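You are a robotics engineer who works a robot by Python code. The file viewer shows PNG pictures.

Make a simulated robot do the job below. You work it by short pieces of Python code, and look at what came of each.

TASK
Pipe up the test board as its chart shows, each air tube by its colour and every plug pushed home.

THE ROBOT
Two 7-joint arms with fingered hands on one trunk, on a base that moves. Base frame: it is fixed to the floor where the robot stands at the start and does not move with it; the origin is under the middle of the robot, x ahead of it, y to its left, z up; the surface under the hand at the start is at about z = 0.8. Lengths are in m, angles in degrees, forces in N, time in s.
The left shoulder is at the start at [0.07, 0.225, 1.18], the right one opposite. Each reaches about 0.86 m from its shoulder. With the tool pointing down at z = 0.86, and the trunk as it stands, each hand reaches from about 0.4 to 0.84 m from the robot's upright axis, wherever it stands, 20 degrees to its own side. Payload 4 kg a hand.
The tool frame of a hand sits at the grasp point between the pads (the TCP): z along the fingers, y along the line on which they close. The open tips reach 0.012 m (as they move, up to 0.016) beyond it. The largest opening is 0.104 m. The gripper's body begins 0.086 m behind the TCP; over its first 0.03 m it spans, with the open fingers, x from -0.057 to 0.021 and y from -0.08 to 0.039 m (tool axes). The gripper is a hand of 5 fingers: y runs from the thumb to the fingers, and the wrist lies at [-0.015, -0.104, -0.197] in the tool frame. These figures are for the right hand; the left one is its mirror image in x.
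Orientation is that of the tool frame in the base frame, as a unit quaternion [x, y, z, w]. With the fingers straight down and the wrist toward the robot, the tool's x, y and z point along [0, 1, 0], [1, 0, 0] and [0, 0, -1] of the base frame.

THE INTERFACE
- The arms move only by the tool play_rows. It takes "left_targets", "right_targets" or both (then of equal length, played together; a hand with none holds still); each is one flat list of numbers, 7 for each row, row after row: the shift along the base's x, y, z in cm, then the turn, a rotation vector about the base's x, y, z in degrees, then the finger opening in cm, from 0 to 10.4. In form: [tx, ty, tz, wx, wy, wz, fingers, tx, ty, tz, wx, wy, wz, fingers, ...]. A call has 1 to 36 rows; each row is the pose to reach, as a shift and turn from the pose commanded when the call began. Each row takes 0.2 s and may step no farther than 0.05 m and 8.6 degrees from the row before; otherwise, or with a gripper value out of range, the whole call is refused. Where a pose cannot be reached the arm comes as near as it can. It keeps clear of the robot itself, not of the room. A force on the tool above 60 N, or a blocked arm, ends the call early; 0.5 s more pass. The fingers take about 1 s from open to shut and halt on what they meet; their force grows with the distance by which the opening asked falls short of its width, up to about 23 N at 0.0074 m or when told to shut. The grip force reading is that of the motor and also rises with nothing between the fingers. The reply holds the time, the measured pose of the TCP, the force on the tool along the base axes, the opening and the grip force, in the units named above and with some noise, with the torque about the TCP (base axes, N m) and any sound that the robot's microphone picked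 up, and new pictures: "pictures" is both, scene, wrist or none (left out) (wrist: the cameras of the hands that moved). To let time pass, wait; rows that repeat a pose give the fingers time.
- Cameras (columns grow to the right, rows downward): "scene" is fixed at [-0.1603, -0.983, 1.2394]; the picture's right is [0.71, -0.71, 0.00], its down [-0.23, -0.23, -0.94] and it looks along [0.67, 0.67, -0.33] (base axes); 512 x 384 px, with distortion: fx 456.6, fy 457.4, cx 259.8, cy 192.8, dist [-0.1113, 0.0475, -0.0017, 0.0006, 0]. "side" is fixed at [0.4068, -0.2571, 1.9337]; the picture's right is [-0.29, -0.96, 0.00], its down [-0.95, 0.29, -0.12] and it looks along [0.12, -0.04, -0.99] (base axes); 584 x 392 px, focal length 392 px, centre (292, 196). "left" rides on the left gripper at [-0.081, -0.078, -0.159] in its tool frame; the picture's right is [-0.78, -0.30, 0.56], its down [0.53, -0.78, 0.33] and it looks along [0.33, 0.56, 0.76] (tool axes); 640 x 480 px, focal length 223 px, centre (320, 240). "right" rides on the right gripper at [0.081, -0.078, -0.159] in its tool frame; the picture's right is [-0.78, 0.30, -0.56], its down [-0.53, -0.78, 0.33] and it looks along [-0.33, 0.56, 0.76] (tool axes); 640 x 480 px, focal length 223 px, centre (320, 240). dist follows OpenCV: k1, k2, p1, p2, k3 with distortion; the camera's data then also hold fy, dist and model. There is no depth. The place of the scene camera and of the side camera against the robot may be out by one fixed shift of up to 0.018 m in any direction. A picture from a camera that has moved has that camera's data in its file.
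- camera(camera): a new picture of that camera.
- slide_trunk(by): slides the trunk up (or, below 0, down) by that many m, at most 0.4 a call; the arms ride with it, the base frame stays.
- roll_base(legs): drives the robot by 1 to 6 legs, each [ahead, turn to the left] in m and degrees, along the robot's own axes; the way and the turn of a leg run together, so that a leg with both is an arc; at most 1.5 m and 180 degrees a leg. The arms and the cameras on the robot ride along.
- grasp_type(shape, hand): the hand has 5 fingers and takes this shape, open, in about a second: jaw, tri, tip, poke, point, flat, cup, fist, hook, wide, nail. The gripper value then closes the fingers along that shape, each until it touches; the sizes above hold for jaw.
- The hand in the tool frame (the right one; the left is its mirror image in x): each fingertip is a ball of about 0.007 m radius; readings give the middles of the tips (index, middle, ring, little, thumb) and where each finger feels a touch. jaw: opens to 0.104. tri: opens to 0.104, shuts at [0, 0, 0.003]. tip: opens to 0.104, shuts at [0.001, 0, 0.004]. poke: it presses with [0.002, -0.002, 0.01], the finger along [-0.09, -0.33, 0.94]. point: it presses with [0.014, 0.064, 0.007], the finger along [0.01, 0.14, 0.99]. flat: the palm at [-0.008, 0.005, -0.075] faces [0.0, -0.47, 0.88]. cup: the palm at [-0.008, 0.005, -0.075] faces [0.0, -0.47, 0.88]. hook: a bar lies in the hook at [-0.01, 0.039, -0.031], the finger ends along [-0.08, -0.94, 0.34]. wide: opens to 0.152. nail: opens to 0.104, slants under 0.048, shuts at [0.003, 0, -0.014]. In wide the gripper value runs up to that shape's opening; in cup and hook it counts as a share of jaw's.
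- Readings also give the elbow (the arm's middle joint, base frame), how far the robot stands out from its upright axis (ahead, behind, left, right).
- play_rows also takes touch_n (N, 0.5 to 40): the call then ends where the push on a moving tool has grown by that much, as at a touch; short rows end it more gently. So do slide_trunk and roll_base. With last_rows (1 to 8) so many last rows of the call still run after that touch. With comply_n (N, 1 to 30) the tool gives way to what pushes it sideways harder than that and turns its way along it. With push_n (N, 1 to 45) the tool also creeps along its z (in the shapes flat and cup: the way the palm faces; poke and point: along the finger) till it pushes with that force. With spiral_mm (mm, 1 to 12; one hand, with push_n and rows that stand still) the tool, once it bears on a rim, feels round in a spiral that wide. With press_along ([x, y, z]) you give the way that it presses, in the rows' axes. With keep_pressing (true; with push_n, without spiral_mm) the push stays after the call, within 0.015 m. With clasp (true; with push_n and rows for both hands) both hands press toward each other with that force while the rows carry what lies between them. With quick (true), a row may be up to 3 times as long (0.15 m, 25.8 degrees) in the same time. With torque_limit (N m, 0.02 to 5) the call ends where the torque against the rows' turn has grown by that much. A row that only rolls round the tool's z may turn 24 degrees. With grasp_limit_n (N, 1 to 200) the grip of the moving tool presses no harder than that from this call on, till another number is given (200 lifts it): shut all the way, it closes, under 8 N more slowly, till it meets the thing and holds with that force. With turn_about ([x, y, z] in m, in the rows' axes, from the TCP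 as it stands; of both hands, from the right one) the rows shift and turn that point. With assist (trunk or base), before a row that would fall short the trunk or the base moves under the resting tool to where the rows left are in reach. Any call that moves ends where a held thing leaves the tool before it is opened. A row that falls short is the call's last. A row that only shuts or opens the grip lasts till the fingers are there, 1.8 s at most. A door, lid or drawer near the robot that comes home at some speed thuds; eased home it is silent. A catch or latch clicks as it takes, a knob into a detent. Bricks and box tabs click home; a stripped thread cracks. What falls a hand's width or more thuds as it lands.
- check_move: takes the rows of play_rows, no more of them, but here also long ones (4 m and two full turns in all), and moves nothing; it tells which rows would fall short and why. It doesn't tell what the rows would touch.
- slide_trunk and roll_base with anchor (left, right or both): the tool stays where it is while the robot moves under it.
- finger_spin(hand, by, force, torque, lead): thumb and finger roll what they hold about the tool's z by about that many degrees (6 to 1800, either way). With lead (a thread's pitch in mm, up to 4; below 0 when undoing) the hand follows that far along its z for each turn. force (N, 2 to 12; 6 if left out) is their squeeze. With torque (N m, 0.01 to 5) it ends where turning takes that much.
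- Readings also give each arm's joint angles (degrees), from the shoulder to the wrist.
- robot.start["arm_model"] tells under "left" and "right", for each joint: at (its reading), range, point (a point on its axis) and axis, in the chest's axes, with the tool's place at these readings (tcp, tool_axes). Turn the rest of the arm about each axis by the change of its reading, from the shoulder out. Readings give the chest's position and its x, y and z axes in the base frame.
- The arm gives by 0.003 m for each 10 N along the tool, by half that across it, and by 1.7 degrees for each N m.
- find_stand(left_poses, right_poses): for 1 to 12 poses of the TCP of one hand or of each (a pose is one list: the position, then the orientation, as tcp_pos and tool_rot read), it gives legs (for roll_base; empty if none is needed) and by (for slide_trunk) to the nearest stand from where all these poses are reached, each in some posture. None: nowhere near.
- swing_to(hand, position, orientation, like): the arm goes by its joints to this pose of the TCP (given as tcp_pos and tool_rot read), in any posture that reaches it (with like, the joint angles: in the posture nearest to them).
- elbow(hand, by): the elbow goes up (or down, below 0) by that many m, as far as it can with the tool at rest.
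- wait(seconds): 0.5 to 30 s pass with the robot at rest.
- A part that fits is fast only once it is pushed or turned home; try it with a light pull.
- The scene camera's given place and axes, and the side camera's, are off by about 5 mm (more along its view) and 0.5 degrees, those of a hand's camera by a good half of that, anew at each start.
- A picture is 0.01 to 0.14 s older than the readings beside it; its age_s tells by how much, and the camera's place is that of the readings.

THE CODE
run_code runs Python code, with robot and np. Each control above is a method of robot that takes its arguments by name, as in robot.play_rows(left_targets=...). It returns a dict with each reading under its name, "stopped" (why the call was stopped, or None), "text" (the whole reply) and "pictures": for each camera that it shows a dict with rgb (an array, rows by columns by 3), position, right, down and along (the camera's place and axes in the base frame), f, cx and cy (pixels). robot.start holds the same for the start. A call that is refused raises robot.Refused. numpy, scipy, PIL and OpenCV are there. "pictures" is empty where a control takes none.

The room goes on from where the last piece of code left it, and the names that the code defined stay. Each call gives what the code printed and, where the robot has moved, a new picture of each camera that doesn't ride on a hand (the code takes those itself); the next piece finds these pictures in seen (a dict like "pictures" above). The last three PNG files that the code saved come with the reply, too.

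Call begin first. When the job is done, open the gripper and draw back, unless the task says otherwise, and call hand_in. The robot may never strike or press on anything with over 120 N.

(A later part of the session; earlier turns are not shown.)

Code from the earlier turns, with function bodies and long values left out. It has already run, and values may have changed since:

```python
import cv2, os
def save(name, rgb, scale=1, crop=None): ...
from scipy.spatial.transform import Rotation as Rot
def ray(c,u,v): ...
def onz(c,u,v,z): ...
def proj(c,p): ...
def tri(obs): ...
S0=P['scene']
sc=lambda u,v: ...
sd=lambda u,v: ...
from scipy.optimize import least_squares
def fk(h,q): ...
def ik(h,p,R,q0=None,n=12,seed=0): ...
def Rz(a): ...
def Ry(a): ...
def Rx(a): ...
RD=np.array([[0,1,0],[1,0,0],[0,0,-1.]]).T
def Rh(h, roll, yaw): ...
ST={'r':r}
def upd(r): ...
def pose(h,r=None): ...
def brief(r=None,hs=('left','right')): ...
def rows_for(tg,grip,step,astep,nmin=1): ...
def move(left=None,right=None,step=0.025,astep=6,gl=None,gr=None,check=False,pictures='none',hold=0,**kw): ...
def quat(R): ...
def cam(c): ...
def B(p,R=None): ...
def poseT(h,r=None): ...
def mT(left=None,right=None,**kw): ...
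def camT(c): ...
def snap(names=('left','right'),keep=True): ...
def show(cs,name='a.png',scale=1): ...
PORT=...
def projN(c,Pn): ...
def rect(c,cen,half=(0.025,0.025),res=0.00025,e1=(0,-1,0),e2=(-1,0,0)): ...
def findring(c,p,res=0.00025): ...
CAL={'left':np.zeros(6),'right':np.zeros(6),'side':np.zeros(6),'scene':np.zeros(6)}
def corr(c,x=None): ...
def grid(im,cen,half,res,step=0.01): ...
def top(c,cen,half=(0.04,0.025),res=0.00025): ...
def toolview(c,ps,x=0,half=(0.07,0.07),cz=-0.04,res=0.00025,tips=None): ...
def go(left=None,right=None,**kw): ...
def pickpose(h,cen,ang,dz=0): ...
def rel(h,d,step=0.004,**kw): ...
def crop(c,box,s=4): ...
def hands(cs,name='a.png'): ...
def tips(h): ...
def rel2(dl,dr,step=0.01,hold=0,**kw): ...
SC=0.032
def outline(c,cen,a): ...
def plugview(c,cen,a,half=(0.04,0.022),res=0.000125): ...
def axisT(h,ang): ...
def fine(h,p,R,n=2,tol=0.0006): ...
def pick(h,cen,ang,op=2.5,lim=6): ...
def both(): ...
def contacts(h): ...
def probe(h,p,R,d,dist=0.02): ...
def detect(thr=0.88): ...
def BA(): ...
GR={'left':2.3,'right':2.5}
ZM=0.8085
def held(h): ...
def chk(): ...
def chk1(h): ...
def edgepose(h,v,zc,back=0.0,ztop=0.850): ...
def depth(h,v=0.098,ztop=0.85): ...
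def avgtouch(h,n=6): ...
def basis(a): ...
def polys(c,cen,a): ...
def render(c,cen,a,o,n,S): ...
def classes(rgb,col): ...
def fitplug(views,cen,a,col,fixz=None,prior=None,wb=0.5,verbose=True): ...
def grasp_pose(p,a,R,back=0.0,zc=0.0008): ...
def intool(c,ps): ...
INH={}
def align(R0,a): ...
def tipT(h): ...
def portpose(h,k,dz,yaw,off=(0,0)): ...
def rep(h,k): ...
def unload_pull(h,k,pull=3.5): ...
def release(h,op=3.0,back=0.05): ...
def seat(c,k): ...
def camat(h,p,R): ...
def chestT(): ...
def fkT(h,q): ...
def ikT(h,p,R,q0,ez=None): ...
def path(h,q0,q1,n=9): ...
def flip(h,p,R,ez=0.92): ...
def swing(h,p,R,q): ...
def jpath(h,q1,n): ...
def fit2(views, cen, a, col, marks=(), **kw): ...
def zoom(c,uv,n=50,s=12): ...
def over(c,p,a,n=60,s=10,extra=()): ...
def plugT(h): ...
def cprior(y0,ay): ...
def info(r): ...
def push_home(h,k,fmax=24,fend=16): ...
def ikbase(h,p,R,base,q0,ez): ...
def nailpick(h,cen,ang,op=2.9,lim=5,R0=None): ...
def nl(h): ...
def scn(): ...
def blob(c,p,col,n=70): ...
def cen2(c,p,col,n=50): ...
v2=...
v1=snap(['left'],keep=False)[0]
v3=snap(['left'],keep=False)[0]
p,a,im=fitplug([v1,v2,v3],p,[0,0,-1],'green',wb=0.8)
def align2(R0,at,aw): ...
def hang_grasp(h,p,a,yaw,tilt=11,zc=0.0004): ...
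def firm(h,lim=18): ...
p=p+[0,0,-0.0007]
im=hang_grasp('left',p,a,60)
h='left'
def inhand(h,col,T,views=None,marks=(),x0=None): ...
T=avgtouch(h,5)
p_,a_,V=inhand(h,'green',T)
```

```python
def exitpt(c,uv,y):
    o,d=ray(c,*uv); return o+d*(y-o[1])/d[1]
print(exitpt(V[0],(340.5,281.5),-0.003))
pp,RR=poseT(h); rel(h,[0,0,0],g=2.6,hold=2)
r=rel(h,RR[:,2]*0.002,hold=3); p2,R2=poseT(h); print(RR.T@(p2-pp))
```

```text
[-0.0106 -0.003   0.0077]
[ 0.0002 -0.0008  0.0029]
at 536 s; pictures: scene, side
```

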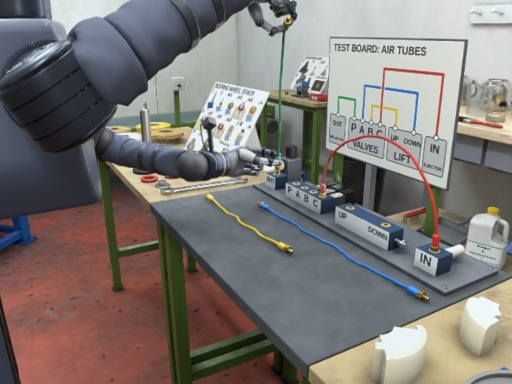

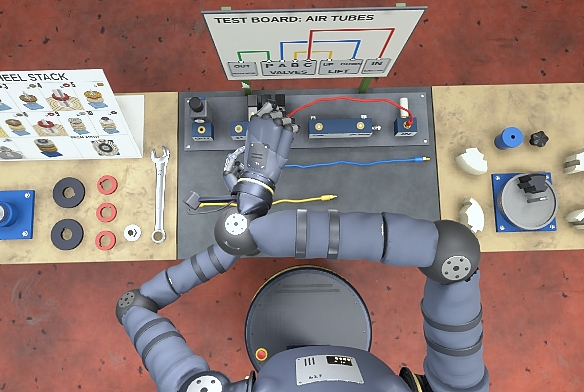

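```python
upd(robot.wait(seconds=1.5)); c0=snap([h],keep=False)[0]
rel(h,[0,0,0],hold=2,g=0.0,grasp_limit_n=5); tips(h); T=avgtouch(h,5); print(T)
c1=snap([h],keep=False)[0]
save('a.png',np.hstack([zoom(c,(322,286),60,10)[0] for c in (c0,c1)]))
```

```text
left tips [[-0.0092, 0.0113, 0.0058], [0.0082, 0.0135, 0.0045], [-0.0004, -0.0136, 0.0028]] touch [[-0.0073, 0.0071, 0.0037], [0.0089, 0.0079, 0.0048], None, None, [0.0003, -0.0085, 0.0029]]
[[-0.0068  0.0068  0.0043]
 [ 0.0088  0.0077  0.0047]
 [ 0.0001 -0.0083  0.0043]]
at 543 s; pictures: scene, side, a.png
```

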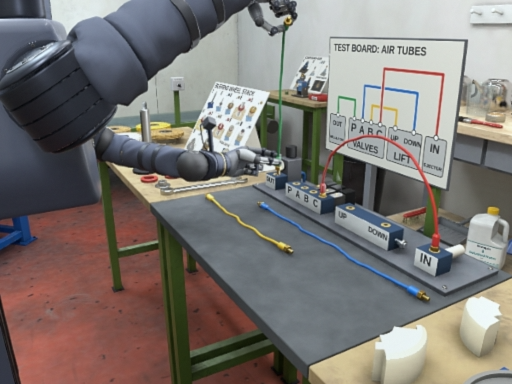

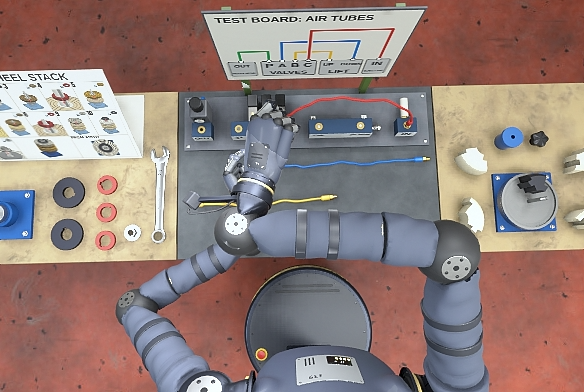

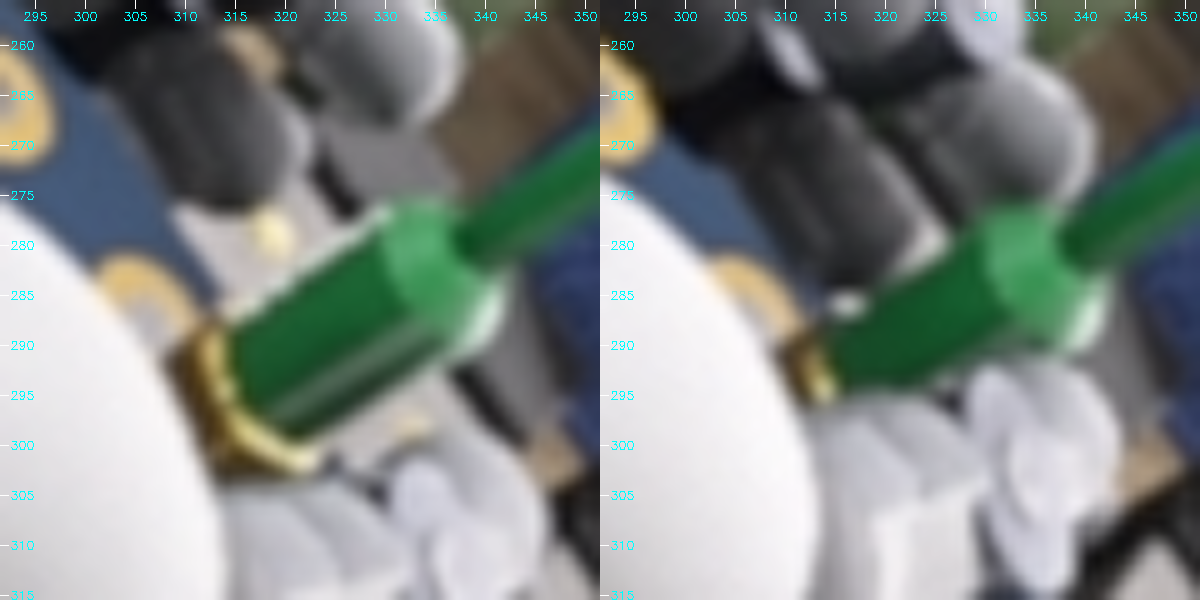

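```python
rel(h,[0,0,0],g=3.2,hold=2); pp,RR=poseT(h)
go(left=(p+[-0.055,0.025,-0.02],Rh('left',78,50)),step=0.01,hold=3); 
for i in range(4):
    upd(robot.wait(seconds=1.5)); v3=snap(['left'],keep=False)[0]; print(cen2(v3,p,'green'),poseT('right')[0])
go(left=(p+[0.03,0.09,-0.02],Rh('left',78,62)),step=0.015,hold=3); v1=snap(['left'],keep=False)[0]
p,a,im=fitplug([v1,v3],p,[0,0,-1],'green',wb=0.8); print(p,a); tips('right')
save('a.png',np.hstack([over(v,p,a,n=80,s=7) for v in (v1,v3)])); hands(snap(['right'],keep=False),'b.png')
```

```text
[374.2694 265.2216] [ 0.6611 -0.129   1.2545]
[374.4031 265.175 ] [ 0.6611 -0.129   1.2546]
[373.3109 265.606 ] [ 0.6611 -0.129   1.2545]
[374.5282 268.216 ] [ 0.6611 -0.129   1.2545]
[ 0.6893 -0.0533  0.9333] [-0.0197  0.0143 -0.9997]
   right tips [[0.003, 0.0103, -0.0144], [-0.0093, -0.0023, -0.059], [0.0025, -0.0139, -0.0153]] touch [[0.0034, 0.0054, -0.0146], None, None, None, [0.0036, -0.0087, -0.0128]]
at 556 s; pictures: scene, side, a.png, b.png
```

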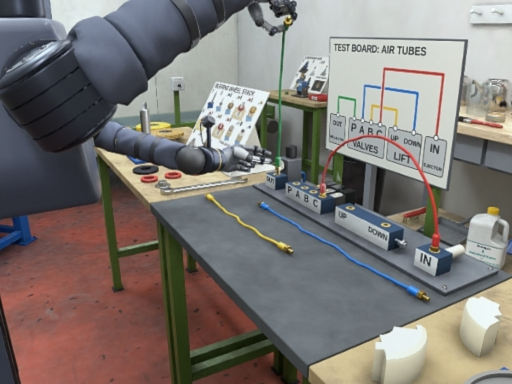

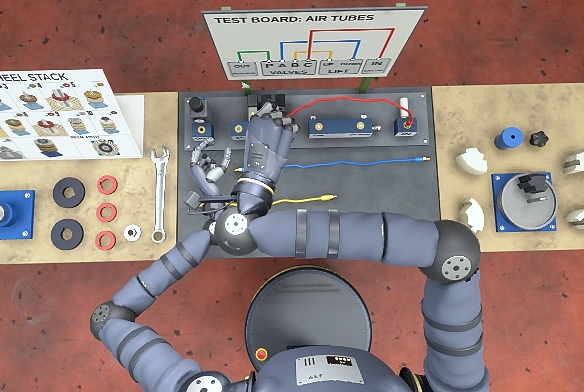

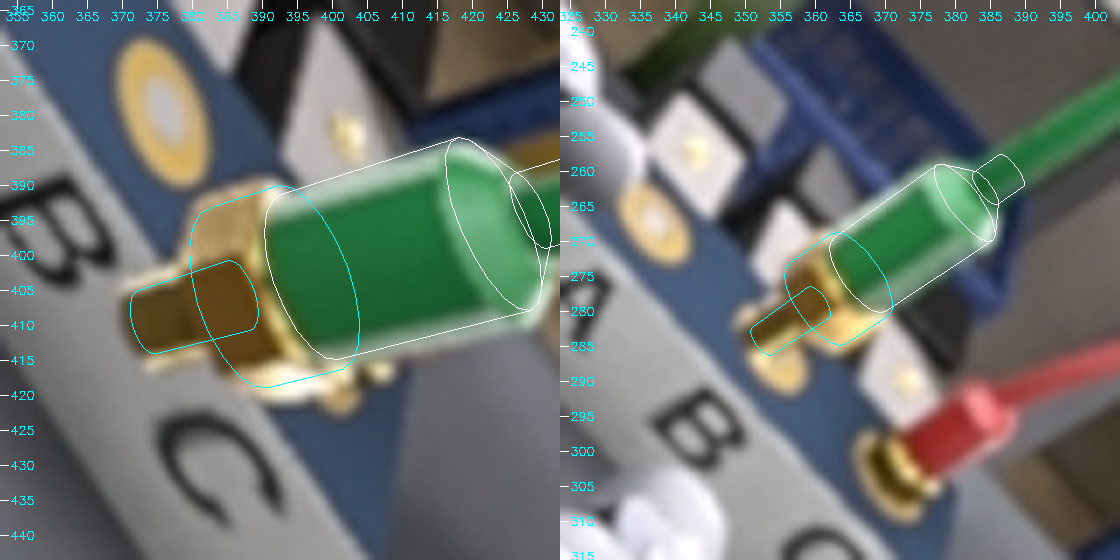

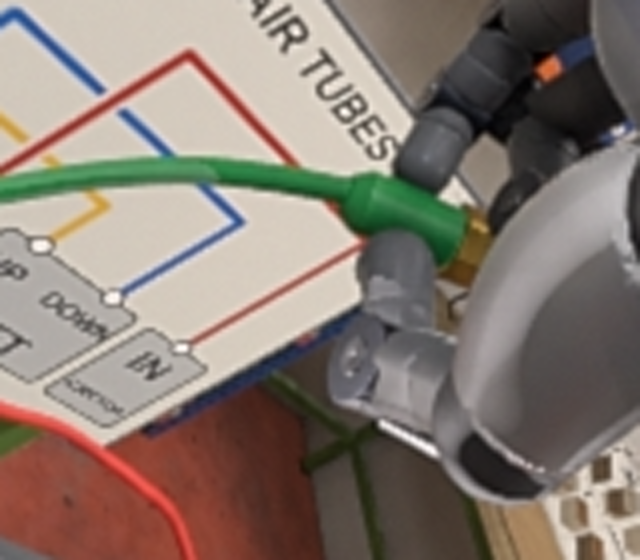

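```python
S0T=camT(S0); S0T['name']='scene'
sp=lambda u,v:(250+(u+.5)/4-.5,20+(v+.5)/4-.5)
SOBS=[(PORT[k],sp(*uv)) for k,uv in dict(OUT=(107,617),P=(185,654),A=(219,670),B=(253,687),C=(290,705),UP=(401,750),DOWN=(542,819),IN=(736,919)).items()]
def calscene(SOBS):
    f=lambda x: np.r_[np.ravel([(proj(corr(S0T,x),P_)-uv)/0.3 for P_,uv in SOBS]),x[:3]/0.012,x[3:]/0.009]
    s=least_squares(f,np.zeros(6),x_scale=0.001); CAL['scene']=s.x; print(s.x,np.round(s.fun[:-6]*0.3,1))
calscene(SOBS)
S0T['rgb']=S0['rgb']
ims=[]
for P_,a_,col in [([0.5887,-0.3962,ZM],axisT('right',-1),'green'),([0.4892,0.0335,ZM],axisT('left',4.3),'red'),([0.5362,-0.515,ZM],axisT('right',4.3),'red')]:
    ims.append(over(S0T,np.array(P_),a_,n=40,s=12))
save('a.png',np.hstack(ims))
for i in range(6):
    upd(robot.wait(seconds=0.5)); v1=snap(['left'],keep=False)[0]; print(cen2(v1,p,'green',70))
```

```text
[-0.0075  0.0037 -0.0031  0.002  -0.0018  0.0036] [-0.1 -0.1  0.2  0.1 -0.1  0.   0.1 -0.   0.1 -0.1 -0.2  0.2 -0.1 -0.2  0.1  0.1]
[412.228  400.1219]
[412.2701 400.1858]
[412.2049 400.1209]
[412.2758 400.1277]
[412.3145 400.1142]
[412.2395 400.1501]
at 559 s; pictures: scene, side, a.png
```

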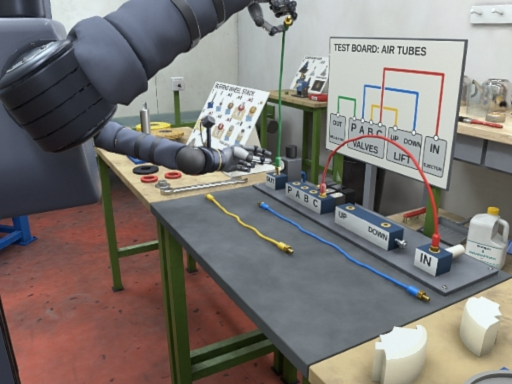

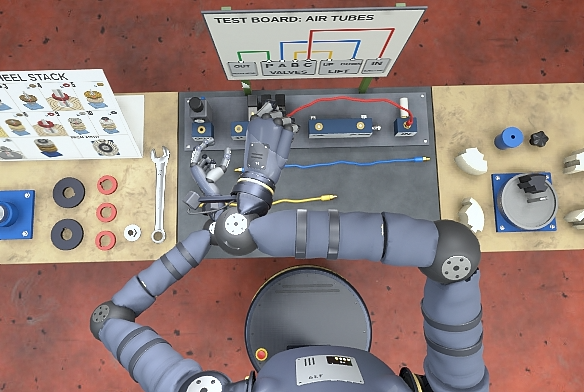

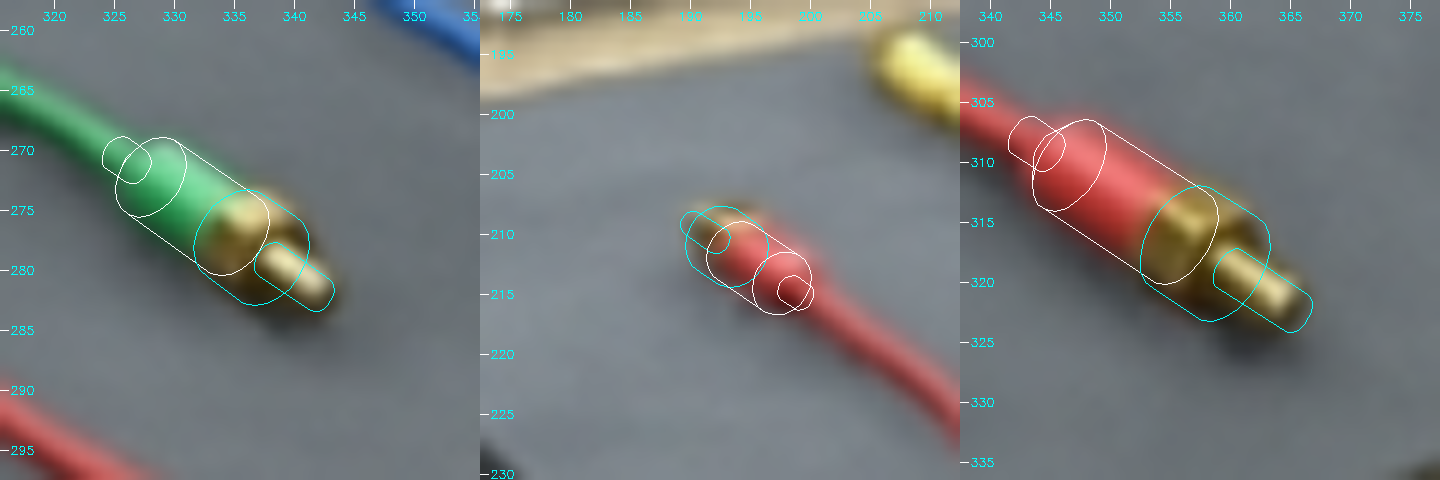

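```python
for P_,d in [([0.5887,-0.3962,ZM],(0,0)),([0.4892,0.0335,ZM],(0.6,-0.5)),([0.5362,-0.515,ZM],(-0.3,-0.4))]:
    SOBS.append((np.array(P_),proj(corr(S0T),P_)+d))
calscene(SOBS)
go(left=(p+[0.03,0.11,-0.01],Rh('left',78,42)),step=0.012,astep=3,hold=4); brief(hs=['left']); v2=snap(['left'],keep=False)[0]
go(left=(p+[-0.06,0.035,-0.02],Rh('left',78,62)),step=0.012,astep=3,hold=4); v3=snap(['left'],keep=False)[0]; s1=scn()
p1,a1,im=fitplug([v1,v2,v3],p,[0,0,-1],'green',wb=0.8); print(p1,a1)
p,a,im=fitplug([v1,v2,v3,s1],p1,[0,0,-1],'green',wb=0.8); print(p,a)
save('a.png',np.vstack([np.hstack([over(v,p,a,n=80,s=7) for v in (v1,v2)]),np.hstack([over(v3,p,a,n=80,s=7),over(s1,p,a,n=40,s=14)])]))
```

```text
[-0.0084  0.0041 -0.005   0.002  -0.0014  0.0014] [ 0.  -0.2  0.3  0.1  0.   0.   0.2 -0.   0.1 -0.1 -0.2  0.2 -0.2 -0.2 -0.1  0.2 -0.  -0.2 -0.4  0.2  0.2  0.1]
t 560.9 stopped None
  left pT [0.7179 0.0566 0.9262] F [0.09, -0.05, -0.14] w 0.0337 g 0.1 q [ 36.  61. -62. 102. 144.  29.   7.] elb [0.27 0.3  1.04]
[ 0.6811 -0.0492  0.9388] [ 0.0126  0.0129 -0.9998]
[ 0.6821 -0.05    0.9381] [ 0.0182  0.0127 -0.9998]
at 564 s; pictures: scene, side, a.png
```

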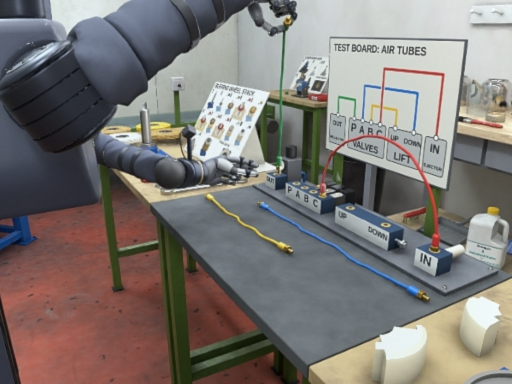

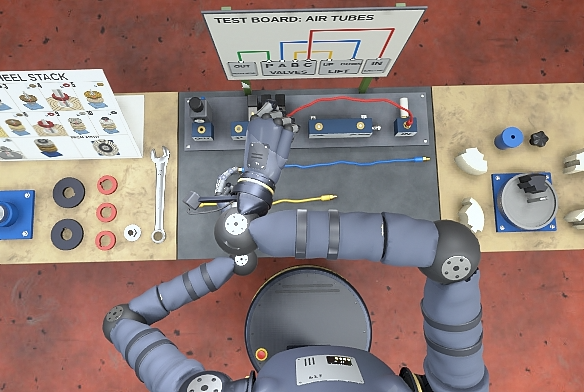

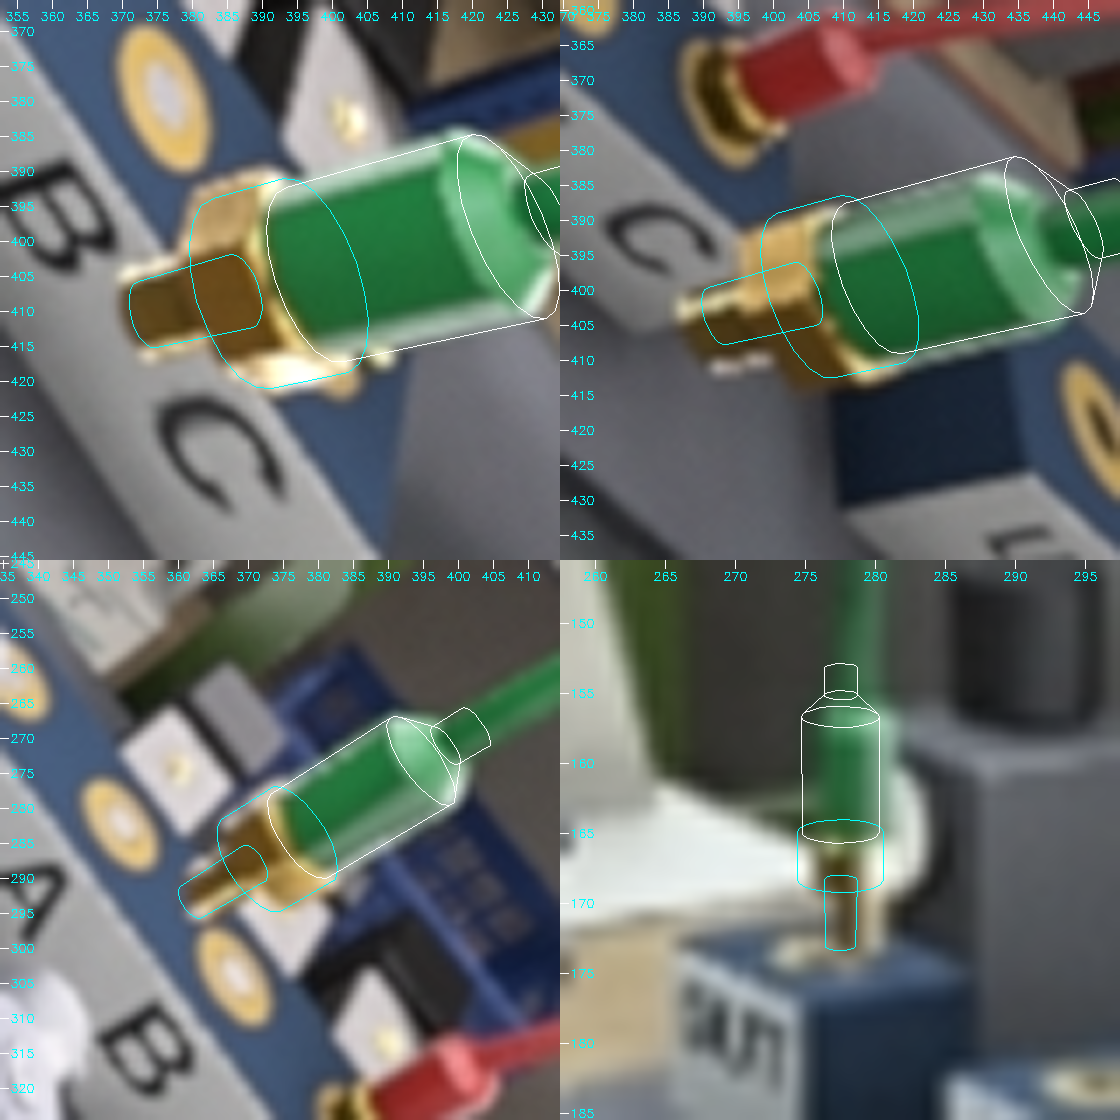

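```python
def ringres(c):
    cc=corr(c); out={}
    for k,P_ in PORT.items():
        uv=proj(cc,P_); d=P_-cc['position']
        if d@cc['along']<0.03 or not(20<uv[0]<620 and 20<uv[1]<460): continue
        s,uv2,im,ij=findring(cc,P_)
        if s>0.85: out[k]=(np.round(uv2-uv,1),((100-ij[1])*0.25,(100-ij[0])*0.25))
    return out
for v in (v1,v2,v3): print(ringres(v))
def tubex(c,y0=130,y1=150,x0=268,x1=292):
    m,_=classes(np.array(c['rgb'])[y0:y1,x0:x1],'green'); w=m.sum(0); return x0+(w*np.arange(x1-x0)).sum()/w.sum()
for i in range(8):
    upd(robot.wait(seconds=0.5)); s1=scn(); v3=snap(['left'],keep=False)[0]; print(tubex(s1,146,162,272,286),cen2(v3,p,'green'))
```

```text
{'A': (array([ 0.6, -0.3]), (np.float64(1.25), np.float64(-0.5))), 'B': (array([ 0.5, -0.4]), (np.float64(1.25), np.float64(-0.5)))}
{'A': (array([-0.6,  1.5]), (np.float64(-2.75), np.float64(0.5))), 'B': (array([-0.6,  1.4]), (np.float64(-2.75), np.float64(1.0))), 'UP': (array([-0.8,  1.3]), (np.float64(-3.0), np.float64(2.75)))}
{'A': (array([0.6, 0.3]), (np.float64(1.0), np.float64(-1.0))), 'UP': (array([0.8, 0.7]), (np.float64(0.5), np.float64(-1.5)))}
278.09666473351325 [386.7413 276.9779]
278.07521193732333 [386.6256 276.995 ]
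278.0811158480553 [386.3801 277.1356]
278.09467853296326 [386.1012 277.2748]
278.1127481826411 [386.7972 276.9025]
277.74656545972175 [387.104  278.8916]
277.74366113452953 [387.5192 278.7358]
277.7560927156213 [387.0502 278.9612]
at 568 s; pictures: scene, side
```

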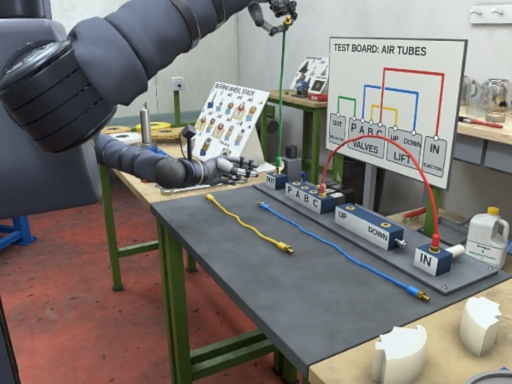

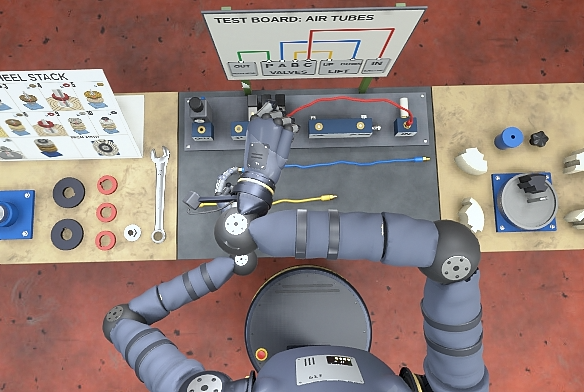

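```python
def ringfix(c):
    cc=corr(c); cc['name']='none'; O=[]
    for k,P_ in PORT.items():
        uv=proj(cc,P_); d=P_-cc['position']
        if d@cc['along']<0.03 or not(20<uv[0]<620 and 20<uv[1]<460): continue
        s,uv2,im,ij=findring(cc,P_)
        if s>0.86 and np.hypot(ij[0]-100,ij[1]-100)<28: O.append((P_,uv2))
    if not O: return cc
    f=lambda x: np.r_[np.ravel([(proj(corr(cc,x),P_)-uv)/0.25 for P_,uv in O]),x[:3]/0.0006,x[3:]/0.004]
    s=least_squares(f,np.zeros(6),x_scale=0.001); return corr(cc,s.x)
def xline(c,p,col,rows=(-0.008,0.05)):
    # mean column of the coloured pixels over the plug's sleeve, scene camera
    cc=corr(c); a=proj(cc,p+[0,0,0.011]); b=proj(cc,p+[0,0,-0.009]); x0=int(a[0])-7; y0,y1=int(round(a[1])),int(round(b[1]))
    f=np.array(c['rgb'])[y0:y1+1,x0:x0+15]; m,_=classes(f,col); w=m.sum(0); return x0+(w*np.arange(15)).sum()/w.sum()
def locate(views,s1,p,col):
    V=[ringfix(v) for v in views]; xs=xline(s1,p,col); sc_=corr(s1)
    pr=lambda p_,b: 4*((proj(sc_,p_)[0]-xs)/0.25)**2+2*(b[0]**2+b[1]**2)/0.04**2
    p,a,_=fitplug(V,p,[0,0,-1],col,wb=0.8,prior=pr); p=p+a*0.0007; print('plug',p,a,'scene res',proj(sc_,p)[0]-xs)
    return p,a,np.hstack([over(v,p,a,n=80,s=6) for v in V]+[over(s1,p,a,n=40,s=12)])
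p,a,im=locate([v3],s1,p,'green'); save('b.png',im)
im=hang_grasp('left',p,a,60,zc=-0.001); s2=scn(); save('a.png',np.hstack([im,over(s2,p,a,n=40,s=15)]))
```

```text
plug [ 0.6806 -0.0505  0.9383] [ 0.0019 -0.0073 -1.    ] scene res 0.08025967158908998
2 (array([-0.0004, -0.0016, -0.0016]), array([0.9828, 0.0031, 0.1845]))
at 573 s; pictures: scene, side, b.png, a.png
```

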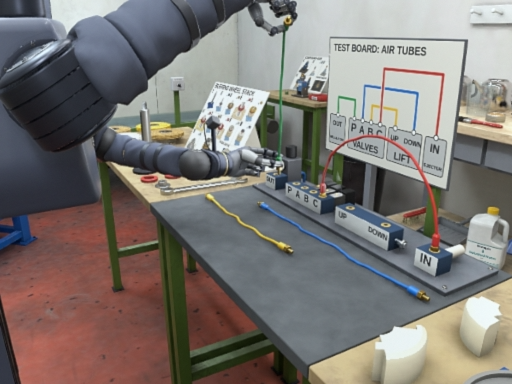

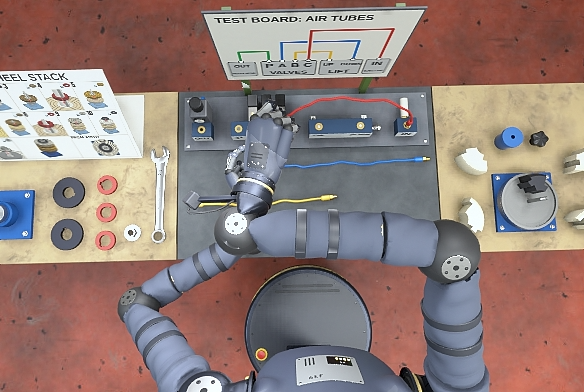

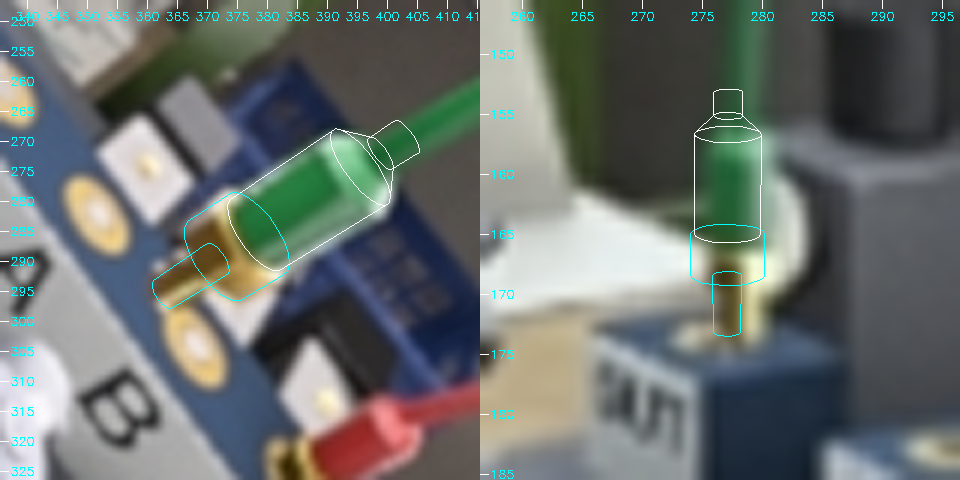

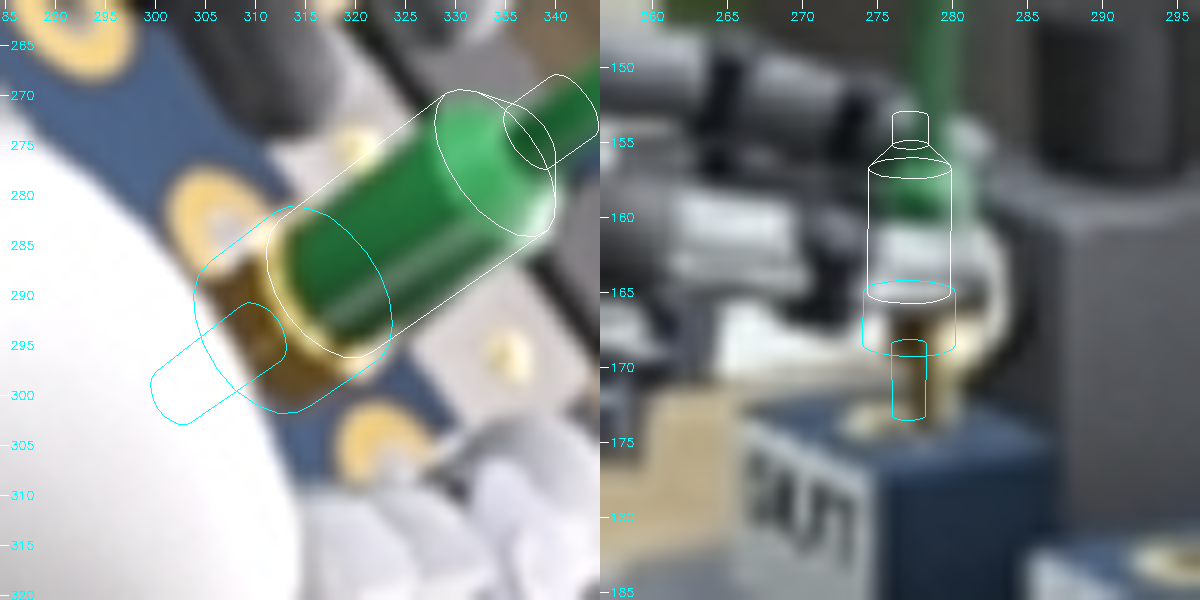

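```python
T=firm('left'); c1=snap(['left'],keep=False)[0]; s2=scn()
save('a.png',np.hstack([over(c1,*plugT('left')),over(s2,*plugT('left'),n=40,s=15)]))
```

```text
left tips [[-0.0079, 0.0118, 0.0046], [0.009, 0.0121, 0.0041], [-0.0003, -0.0161, 0.0035]] touch [[-0.0083, 0.006, 0.0023], [0.0085, 0.0065, 0.0024], None, None, [0.0001, -0.0097, 0.004]]
t 576.2 stopped None
  left pT [ 0.6825 -0.0501  0.9377] F [-0.12, 0.04, 0.2] w 0.0101 g 18.3 q [ 35.  42. -66. 114. 147.  72.  -9.] elb [0.31 0.23 0.97]
   left tips [[-0.0102, 0.0113, 0.0033], [0.0105, 0.0105, 0.0042], [0.0003, -0.0148, 0.0029]] touch [[-0.008, 0.0058, 0.0028], [0.0109, 0.0067, 0.0019], None, None, [0.0006, -0.0094, 0.0032]]
[[-0.0079  0.0062  0.003 ]
 [ 0.0101  0.0071  0.0023]
 [-0.0002 -0.0088  0.0042]]
at 578 s; pictures: scene, side, a.png
```

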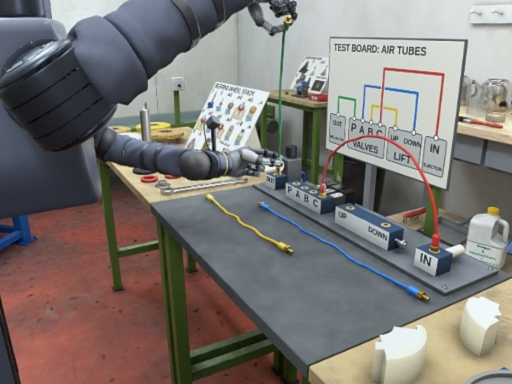

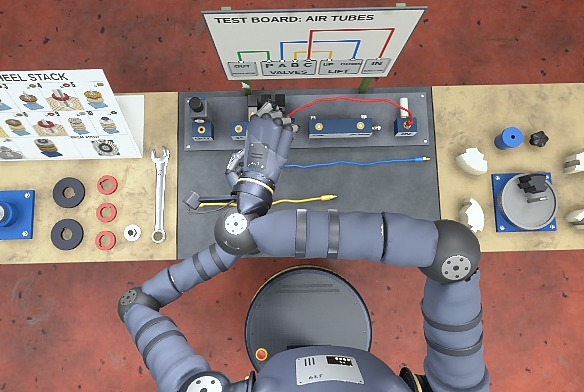

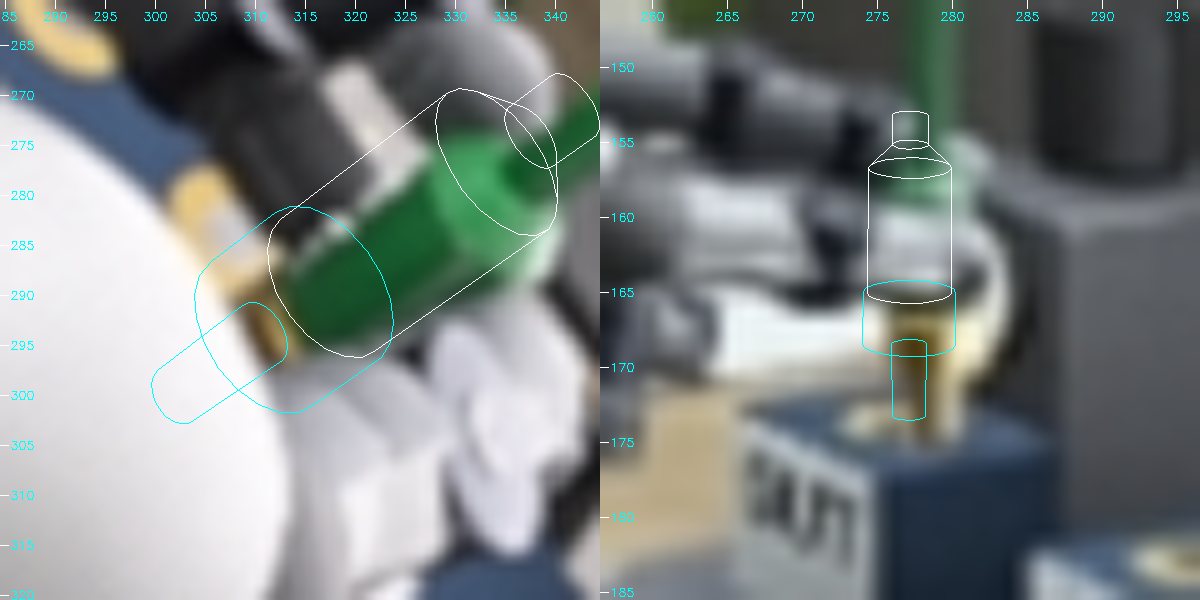

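```python
upd(robot.wait(seconds=10)); print(avgtouch('left',4)); tips('left'); c2=snap(['left'],keep=False)[0]
save('a.png',np.hstack([zoom(c,(322,286),60,10)[0] for c in (c1,c2)]))
for roll in (70,55,45):
    for z in (1.15,1.2):
        R=Rx(-roll)@Ry(-65)@RD; print(roll,z,ikT('left',np.array([0.66,-0.15,z]),R,np.array(ST['r']['left_joint angles']),ez=0.98))
```

```text
[[-0.0079  0.0059  0.0032]
 [ 0.0087  0.0071  0.0025]
 [ 0.0001 -0.0089  0.0039]]
   left tips [[-0.0102, 0.0113, 0.0033], [0.0089, 0.0112, 0.0033], [0.0003, -0.0148, 0.0029]] touch [[-0.0076, 0.0061, 0.0029], [0.009, 0.0074, 0.003], None, None, [0.0003, -0.0089, 0.0044]]
70 1.15 (array([ 49.6605,  19.0617, -58.7687, 123.3381, 145.072 ,  94.659 , -51.2414]), np.float64(1.1668021427248706e-05))
70 1.2 (array([ 50.3567,  12.7122, -49.8536, 123.9811, 146.5851,  94.5485, -62.4722]), np.float64(1.6170181760768145e-05))
55 1.15 (array([ 49.426 ,  19.9663, -58.5205, 123.8517, 143.7866,  91.7113, -65.7777]), np.float64(1.3750078582665129e-05))
55 1.2 (array([ 50.2073,  13.6579, -49.6288, 124.5234, 146.0395,  91.4726, -76.9494]), np.float64(1.8606011868255996e-05))
45 1.15 (array([ 49.2702,  20.5039, -58.2199, 124.2129, 143.3679,  89.5435, -75.5584]), np.float64(1.5280550585701135e-05))
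45 1.2 (array([ 50.1094,  14.186 , -49.334 , 124.8816, 146.1218,  89.2917, -86.7322]), np.float64(2.0390926270346258e-05))
at 590 s; pictures: scene, side, a.png
```

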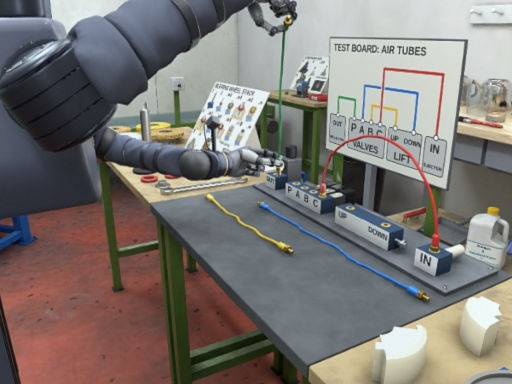

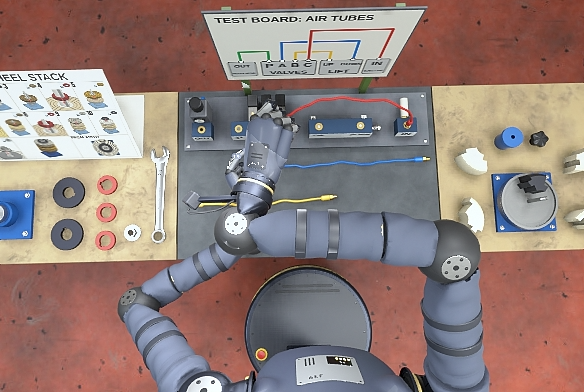

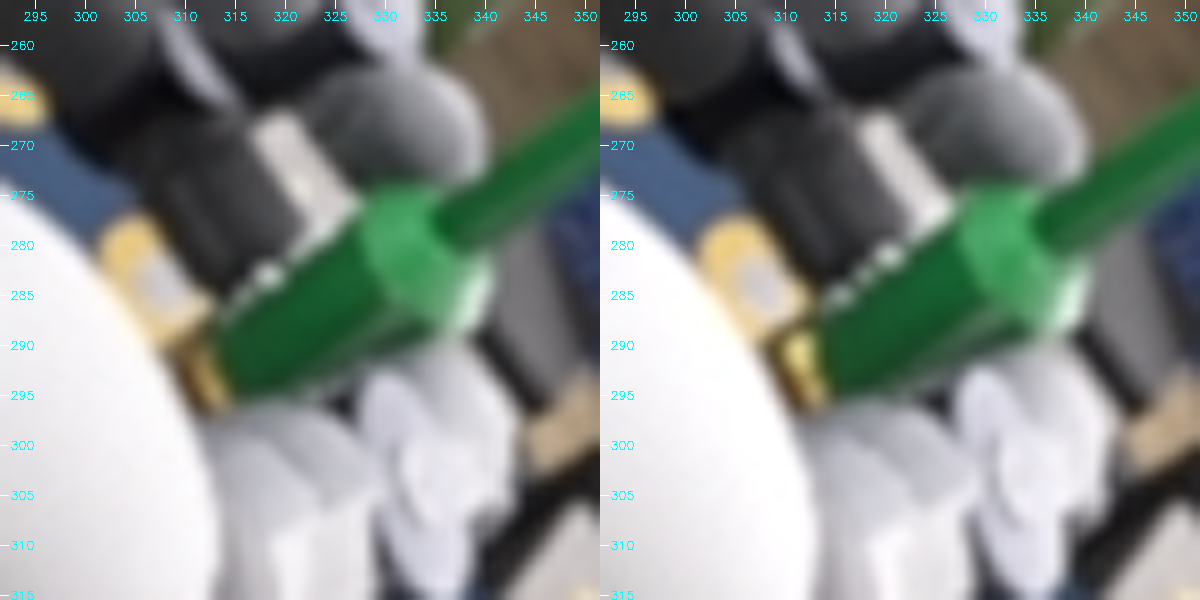

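```python
def nh():
    chk1('left'); nl('right')
W=[(([0.67,-0.07,1.02],Rh('left',75,62)),([0.66,-0.24,1.21],Ry(-42)@Rh('right',-5,0))),
   (([0.66,-0.08,1.11],Rx(-60)@Ry(-63)@RD),([0.66,-0.32,1.12],Rx(35)@Ry(-55)@RD)),
   (([0.66,-0.11,1.19],Rx(-40)@Ry(-63)@RD),([0.66,-0.25,0.97],Rh('right',72,52)))]
for a_,b_ in W:
    go(left=a_,right=b_,step=0.01,astep=3); nh(); brief()
cs=snap(keep=False); show(cs)
```

```text
t 593.3 stopped None
  left pT [ 0.6715 -0.0709  1.0192] F [-0.5, 0.8, -0.1] w 0.01 g 18.4 q [ 43.  38. -62. 124. 161.  87. -25.] elb [0.35 0.22 0.99]
  right pT [ 0.6583 -0.2403  1.2114] F [0.4, 0.6, -0.3] w 0.0087 g 8.5 q [113.  25. -93. 116.  33. -93.  90.] elb [ 0.43 -0.55  1.3 ]
t 596.5 stopped None
  left pT [ 0.6591 -0.0802  1.1107] F [0.4, 0.6, -0.2] w 0.01 g 17.8 q [ 55.  41. -69. 129. 152.  89. -43.] elb [0.37 0.22 1.03]
  right pT [ 0.661  -0.3205  1.1204] F [-0.5, -1.0, -0.1] w 0.0087 g 8.0 q [ 88.  46. -98. 130.  -9. -85. 131.] elb [ 0.38 -0.66  1.17]
t 600.4 stopped None
  left pT [ 0.6587 -0.1083  1.1895] F [-0.1, 0.2, 0.2] w 0.0091 g 18.2 q [ 64.  33. -62. 130. 161.  93. -73.] elb [0.42 0.19 1.06]
  right pT [ 0.6612 -0.2502  0.9698] F [0.4, 0.8, 0.0] w 0.0087 g 7.6 q [ 52.  32. -80. 118. -18. -82. 162.] elb [ 0.38 -0.59  1.  ]
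at 600 s; pictures: scene, side, a.png
```

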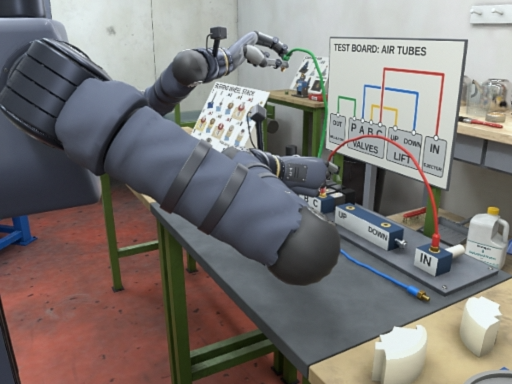

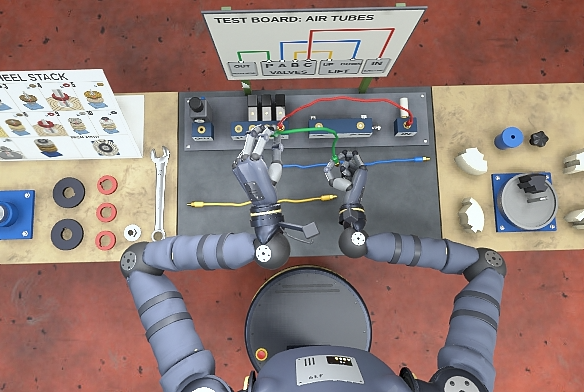

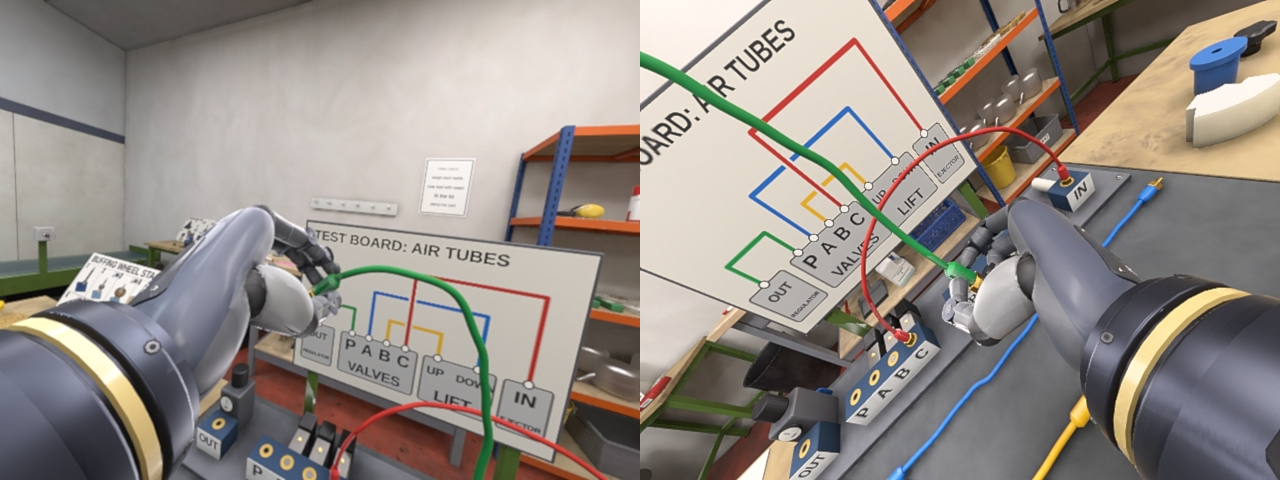

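```python
rel('right',[0,0,0],g=4.0,hold=3); pp,RR=poseT('right'); z=RR[:,2].copy(); z[2]=0; z/=np.linalg.norm(z)
rel('right',-z*0.06,step=0.01); 
go(right=([0.62,-0.38,0.97],Rh('right',75,40)),hold=1); chk1('left')
upd(robot.grasp_type(shape='tri',hand='right')); GR['right']=3.2; rel('right',[0,0,0],hold=2); both()
cs=snap(keep=False); show(cs)
```

```text
t 608.3 stopped None
  left pT [ 0.6612 -0.1095  1.1886] F [0.01, -0.1, -0.36] w 0.0087 g 18.3 q [ 64.  33. -62. 129. 161.  92. -73.] elb [0.42 0.19 1.06]
  right pT [ 0.6195 -0.3804  0.9698] F [-0.18, -0.17, -0.05] w 0.0309 g 0.1 q [ 22.  60. -48. 128. -18. -44. 158.] elb [ 0.22 -0.7   1.01]
   left tips [[-0.0102, 0.0098, 0.0043], [0.0092, 0.0117, 0.0041], [-0.0007, -0.0128, 0.0026]] touch [[-0.0064, 0.0049, 0.0037], [0.0092, 0.0069, 0.0032], None, None, [-0.0008, -0.0101, 0.0029]]
   right tips [[0.009, 0.023, 0.0034], [-0.0089, 0.0235, 0.0039], [0.0007, -0.0239, 0.0037]] touch None
at 609 s; pictures: scene, side, a.png
```

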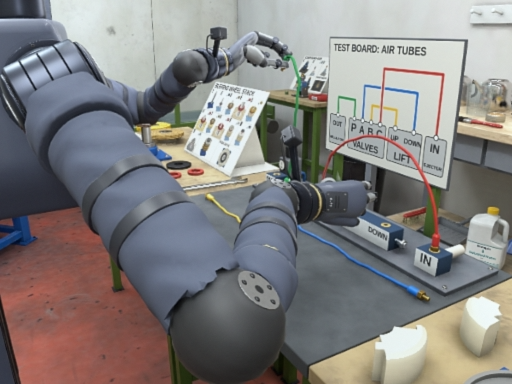

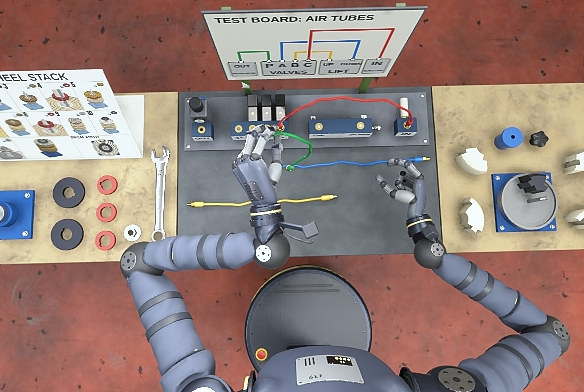

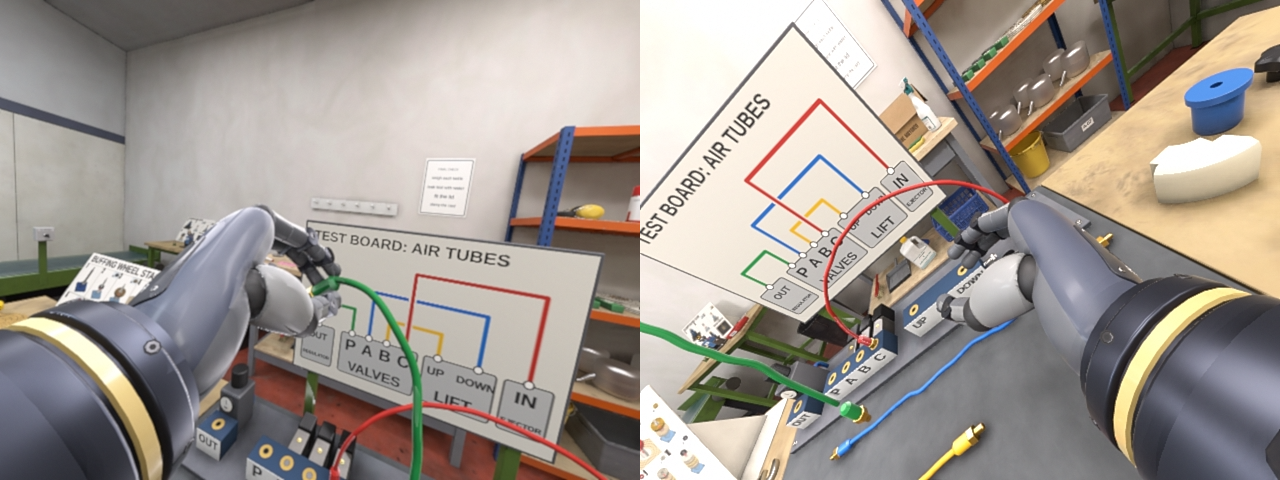

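```python
print(avgtouch('left',4)); c2=snap(['left'],keep=False)[0]
save('a.png',np.hstack([zoom(c,(322,286),60,10)[0] for c in (c1,c2)]))
go(right=([0.64,-0.45,1.0],Rh('right',85,45)))
upd(robot.elbow(hand='right',by=-0.08)); brief(hs=['right'])
pf,Rf=np.array([0.66,-0.45,1.0]),Rh('right',92,62)
q1=flip('right',pf,Rf,ez=0.9)
```

```text
[[-0.0053  0.0061  0.0041]
 [ 0.009   0.0066  0.0034]
 [ 0.0009 -0.009   0.0032]]
t 616.7 stopped None
  right pT [ 0.6388 -0.4486  1.0004] F [0.5, 0.3, -0.2] w 0.0306 g 0.0 q [ -4.  36.  -5. 123.   6. -28. 117.] elb [ 0.15 -0.62  0.91]
[ -3.5  36.3  -4.6 123.    5.8 -28.3 117.3] [  3.  34. -20. 120. 141.  44. -23.] 1.631609634679799e-05
[ 0.638 -0.45   1.   ] x [0.06 0.07 1.  ] z [ 0.7   0.71 -0.09] elb [ 0.15 -0.62  0.91] wr [ 0.42 -0.52  1.  ] dIN 0.2
[ 0.608 -0.374  1.043] x [-0.19  0.02  0.98] z [0.46 0.88 0.07] elb [ 0.15 -0.62  0.91] wr [ 0.43 -0.5   1.  ] dIN 0.27
[ 0.598 -0.376  1.095] x [-0.42 -0.1   0.9 ] z [0.46 0.84 0.3 ] elb [ 0.16 -0.61  0.9 ] wr [ 0.43 -0.48  0.99] dIN 0.32
[ 0.627 -0.423  1.09 ] x [-0.4  -0.09  0.91] z [0.68 0.64 0.37] elb [ 0.17 -0.61  0.9 ] wr [ 0.44 -0.47  0.98] dIN 0.29
[ 0.66 -0.45  1.  ] x [-0.03 -0.02  1.  ] z [0.88 0.47 0.03] elb [ 0.18 -0.6   0.9 ] wr [ 0.44 -0.45  0.98] dIN 0.19
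at 617 s; pictures: scene, side, a.png
```

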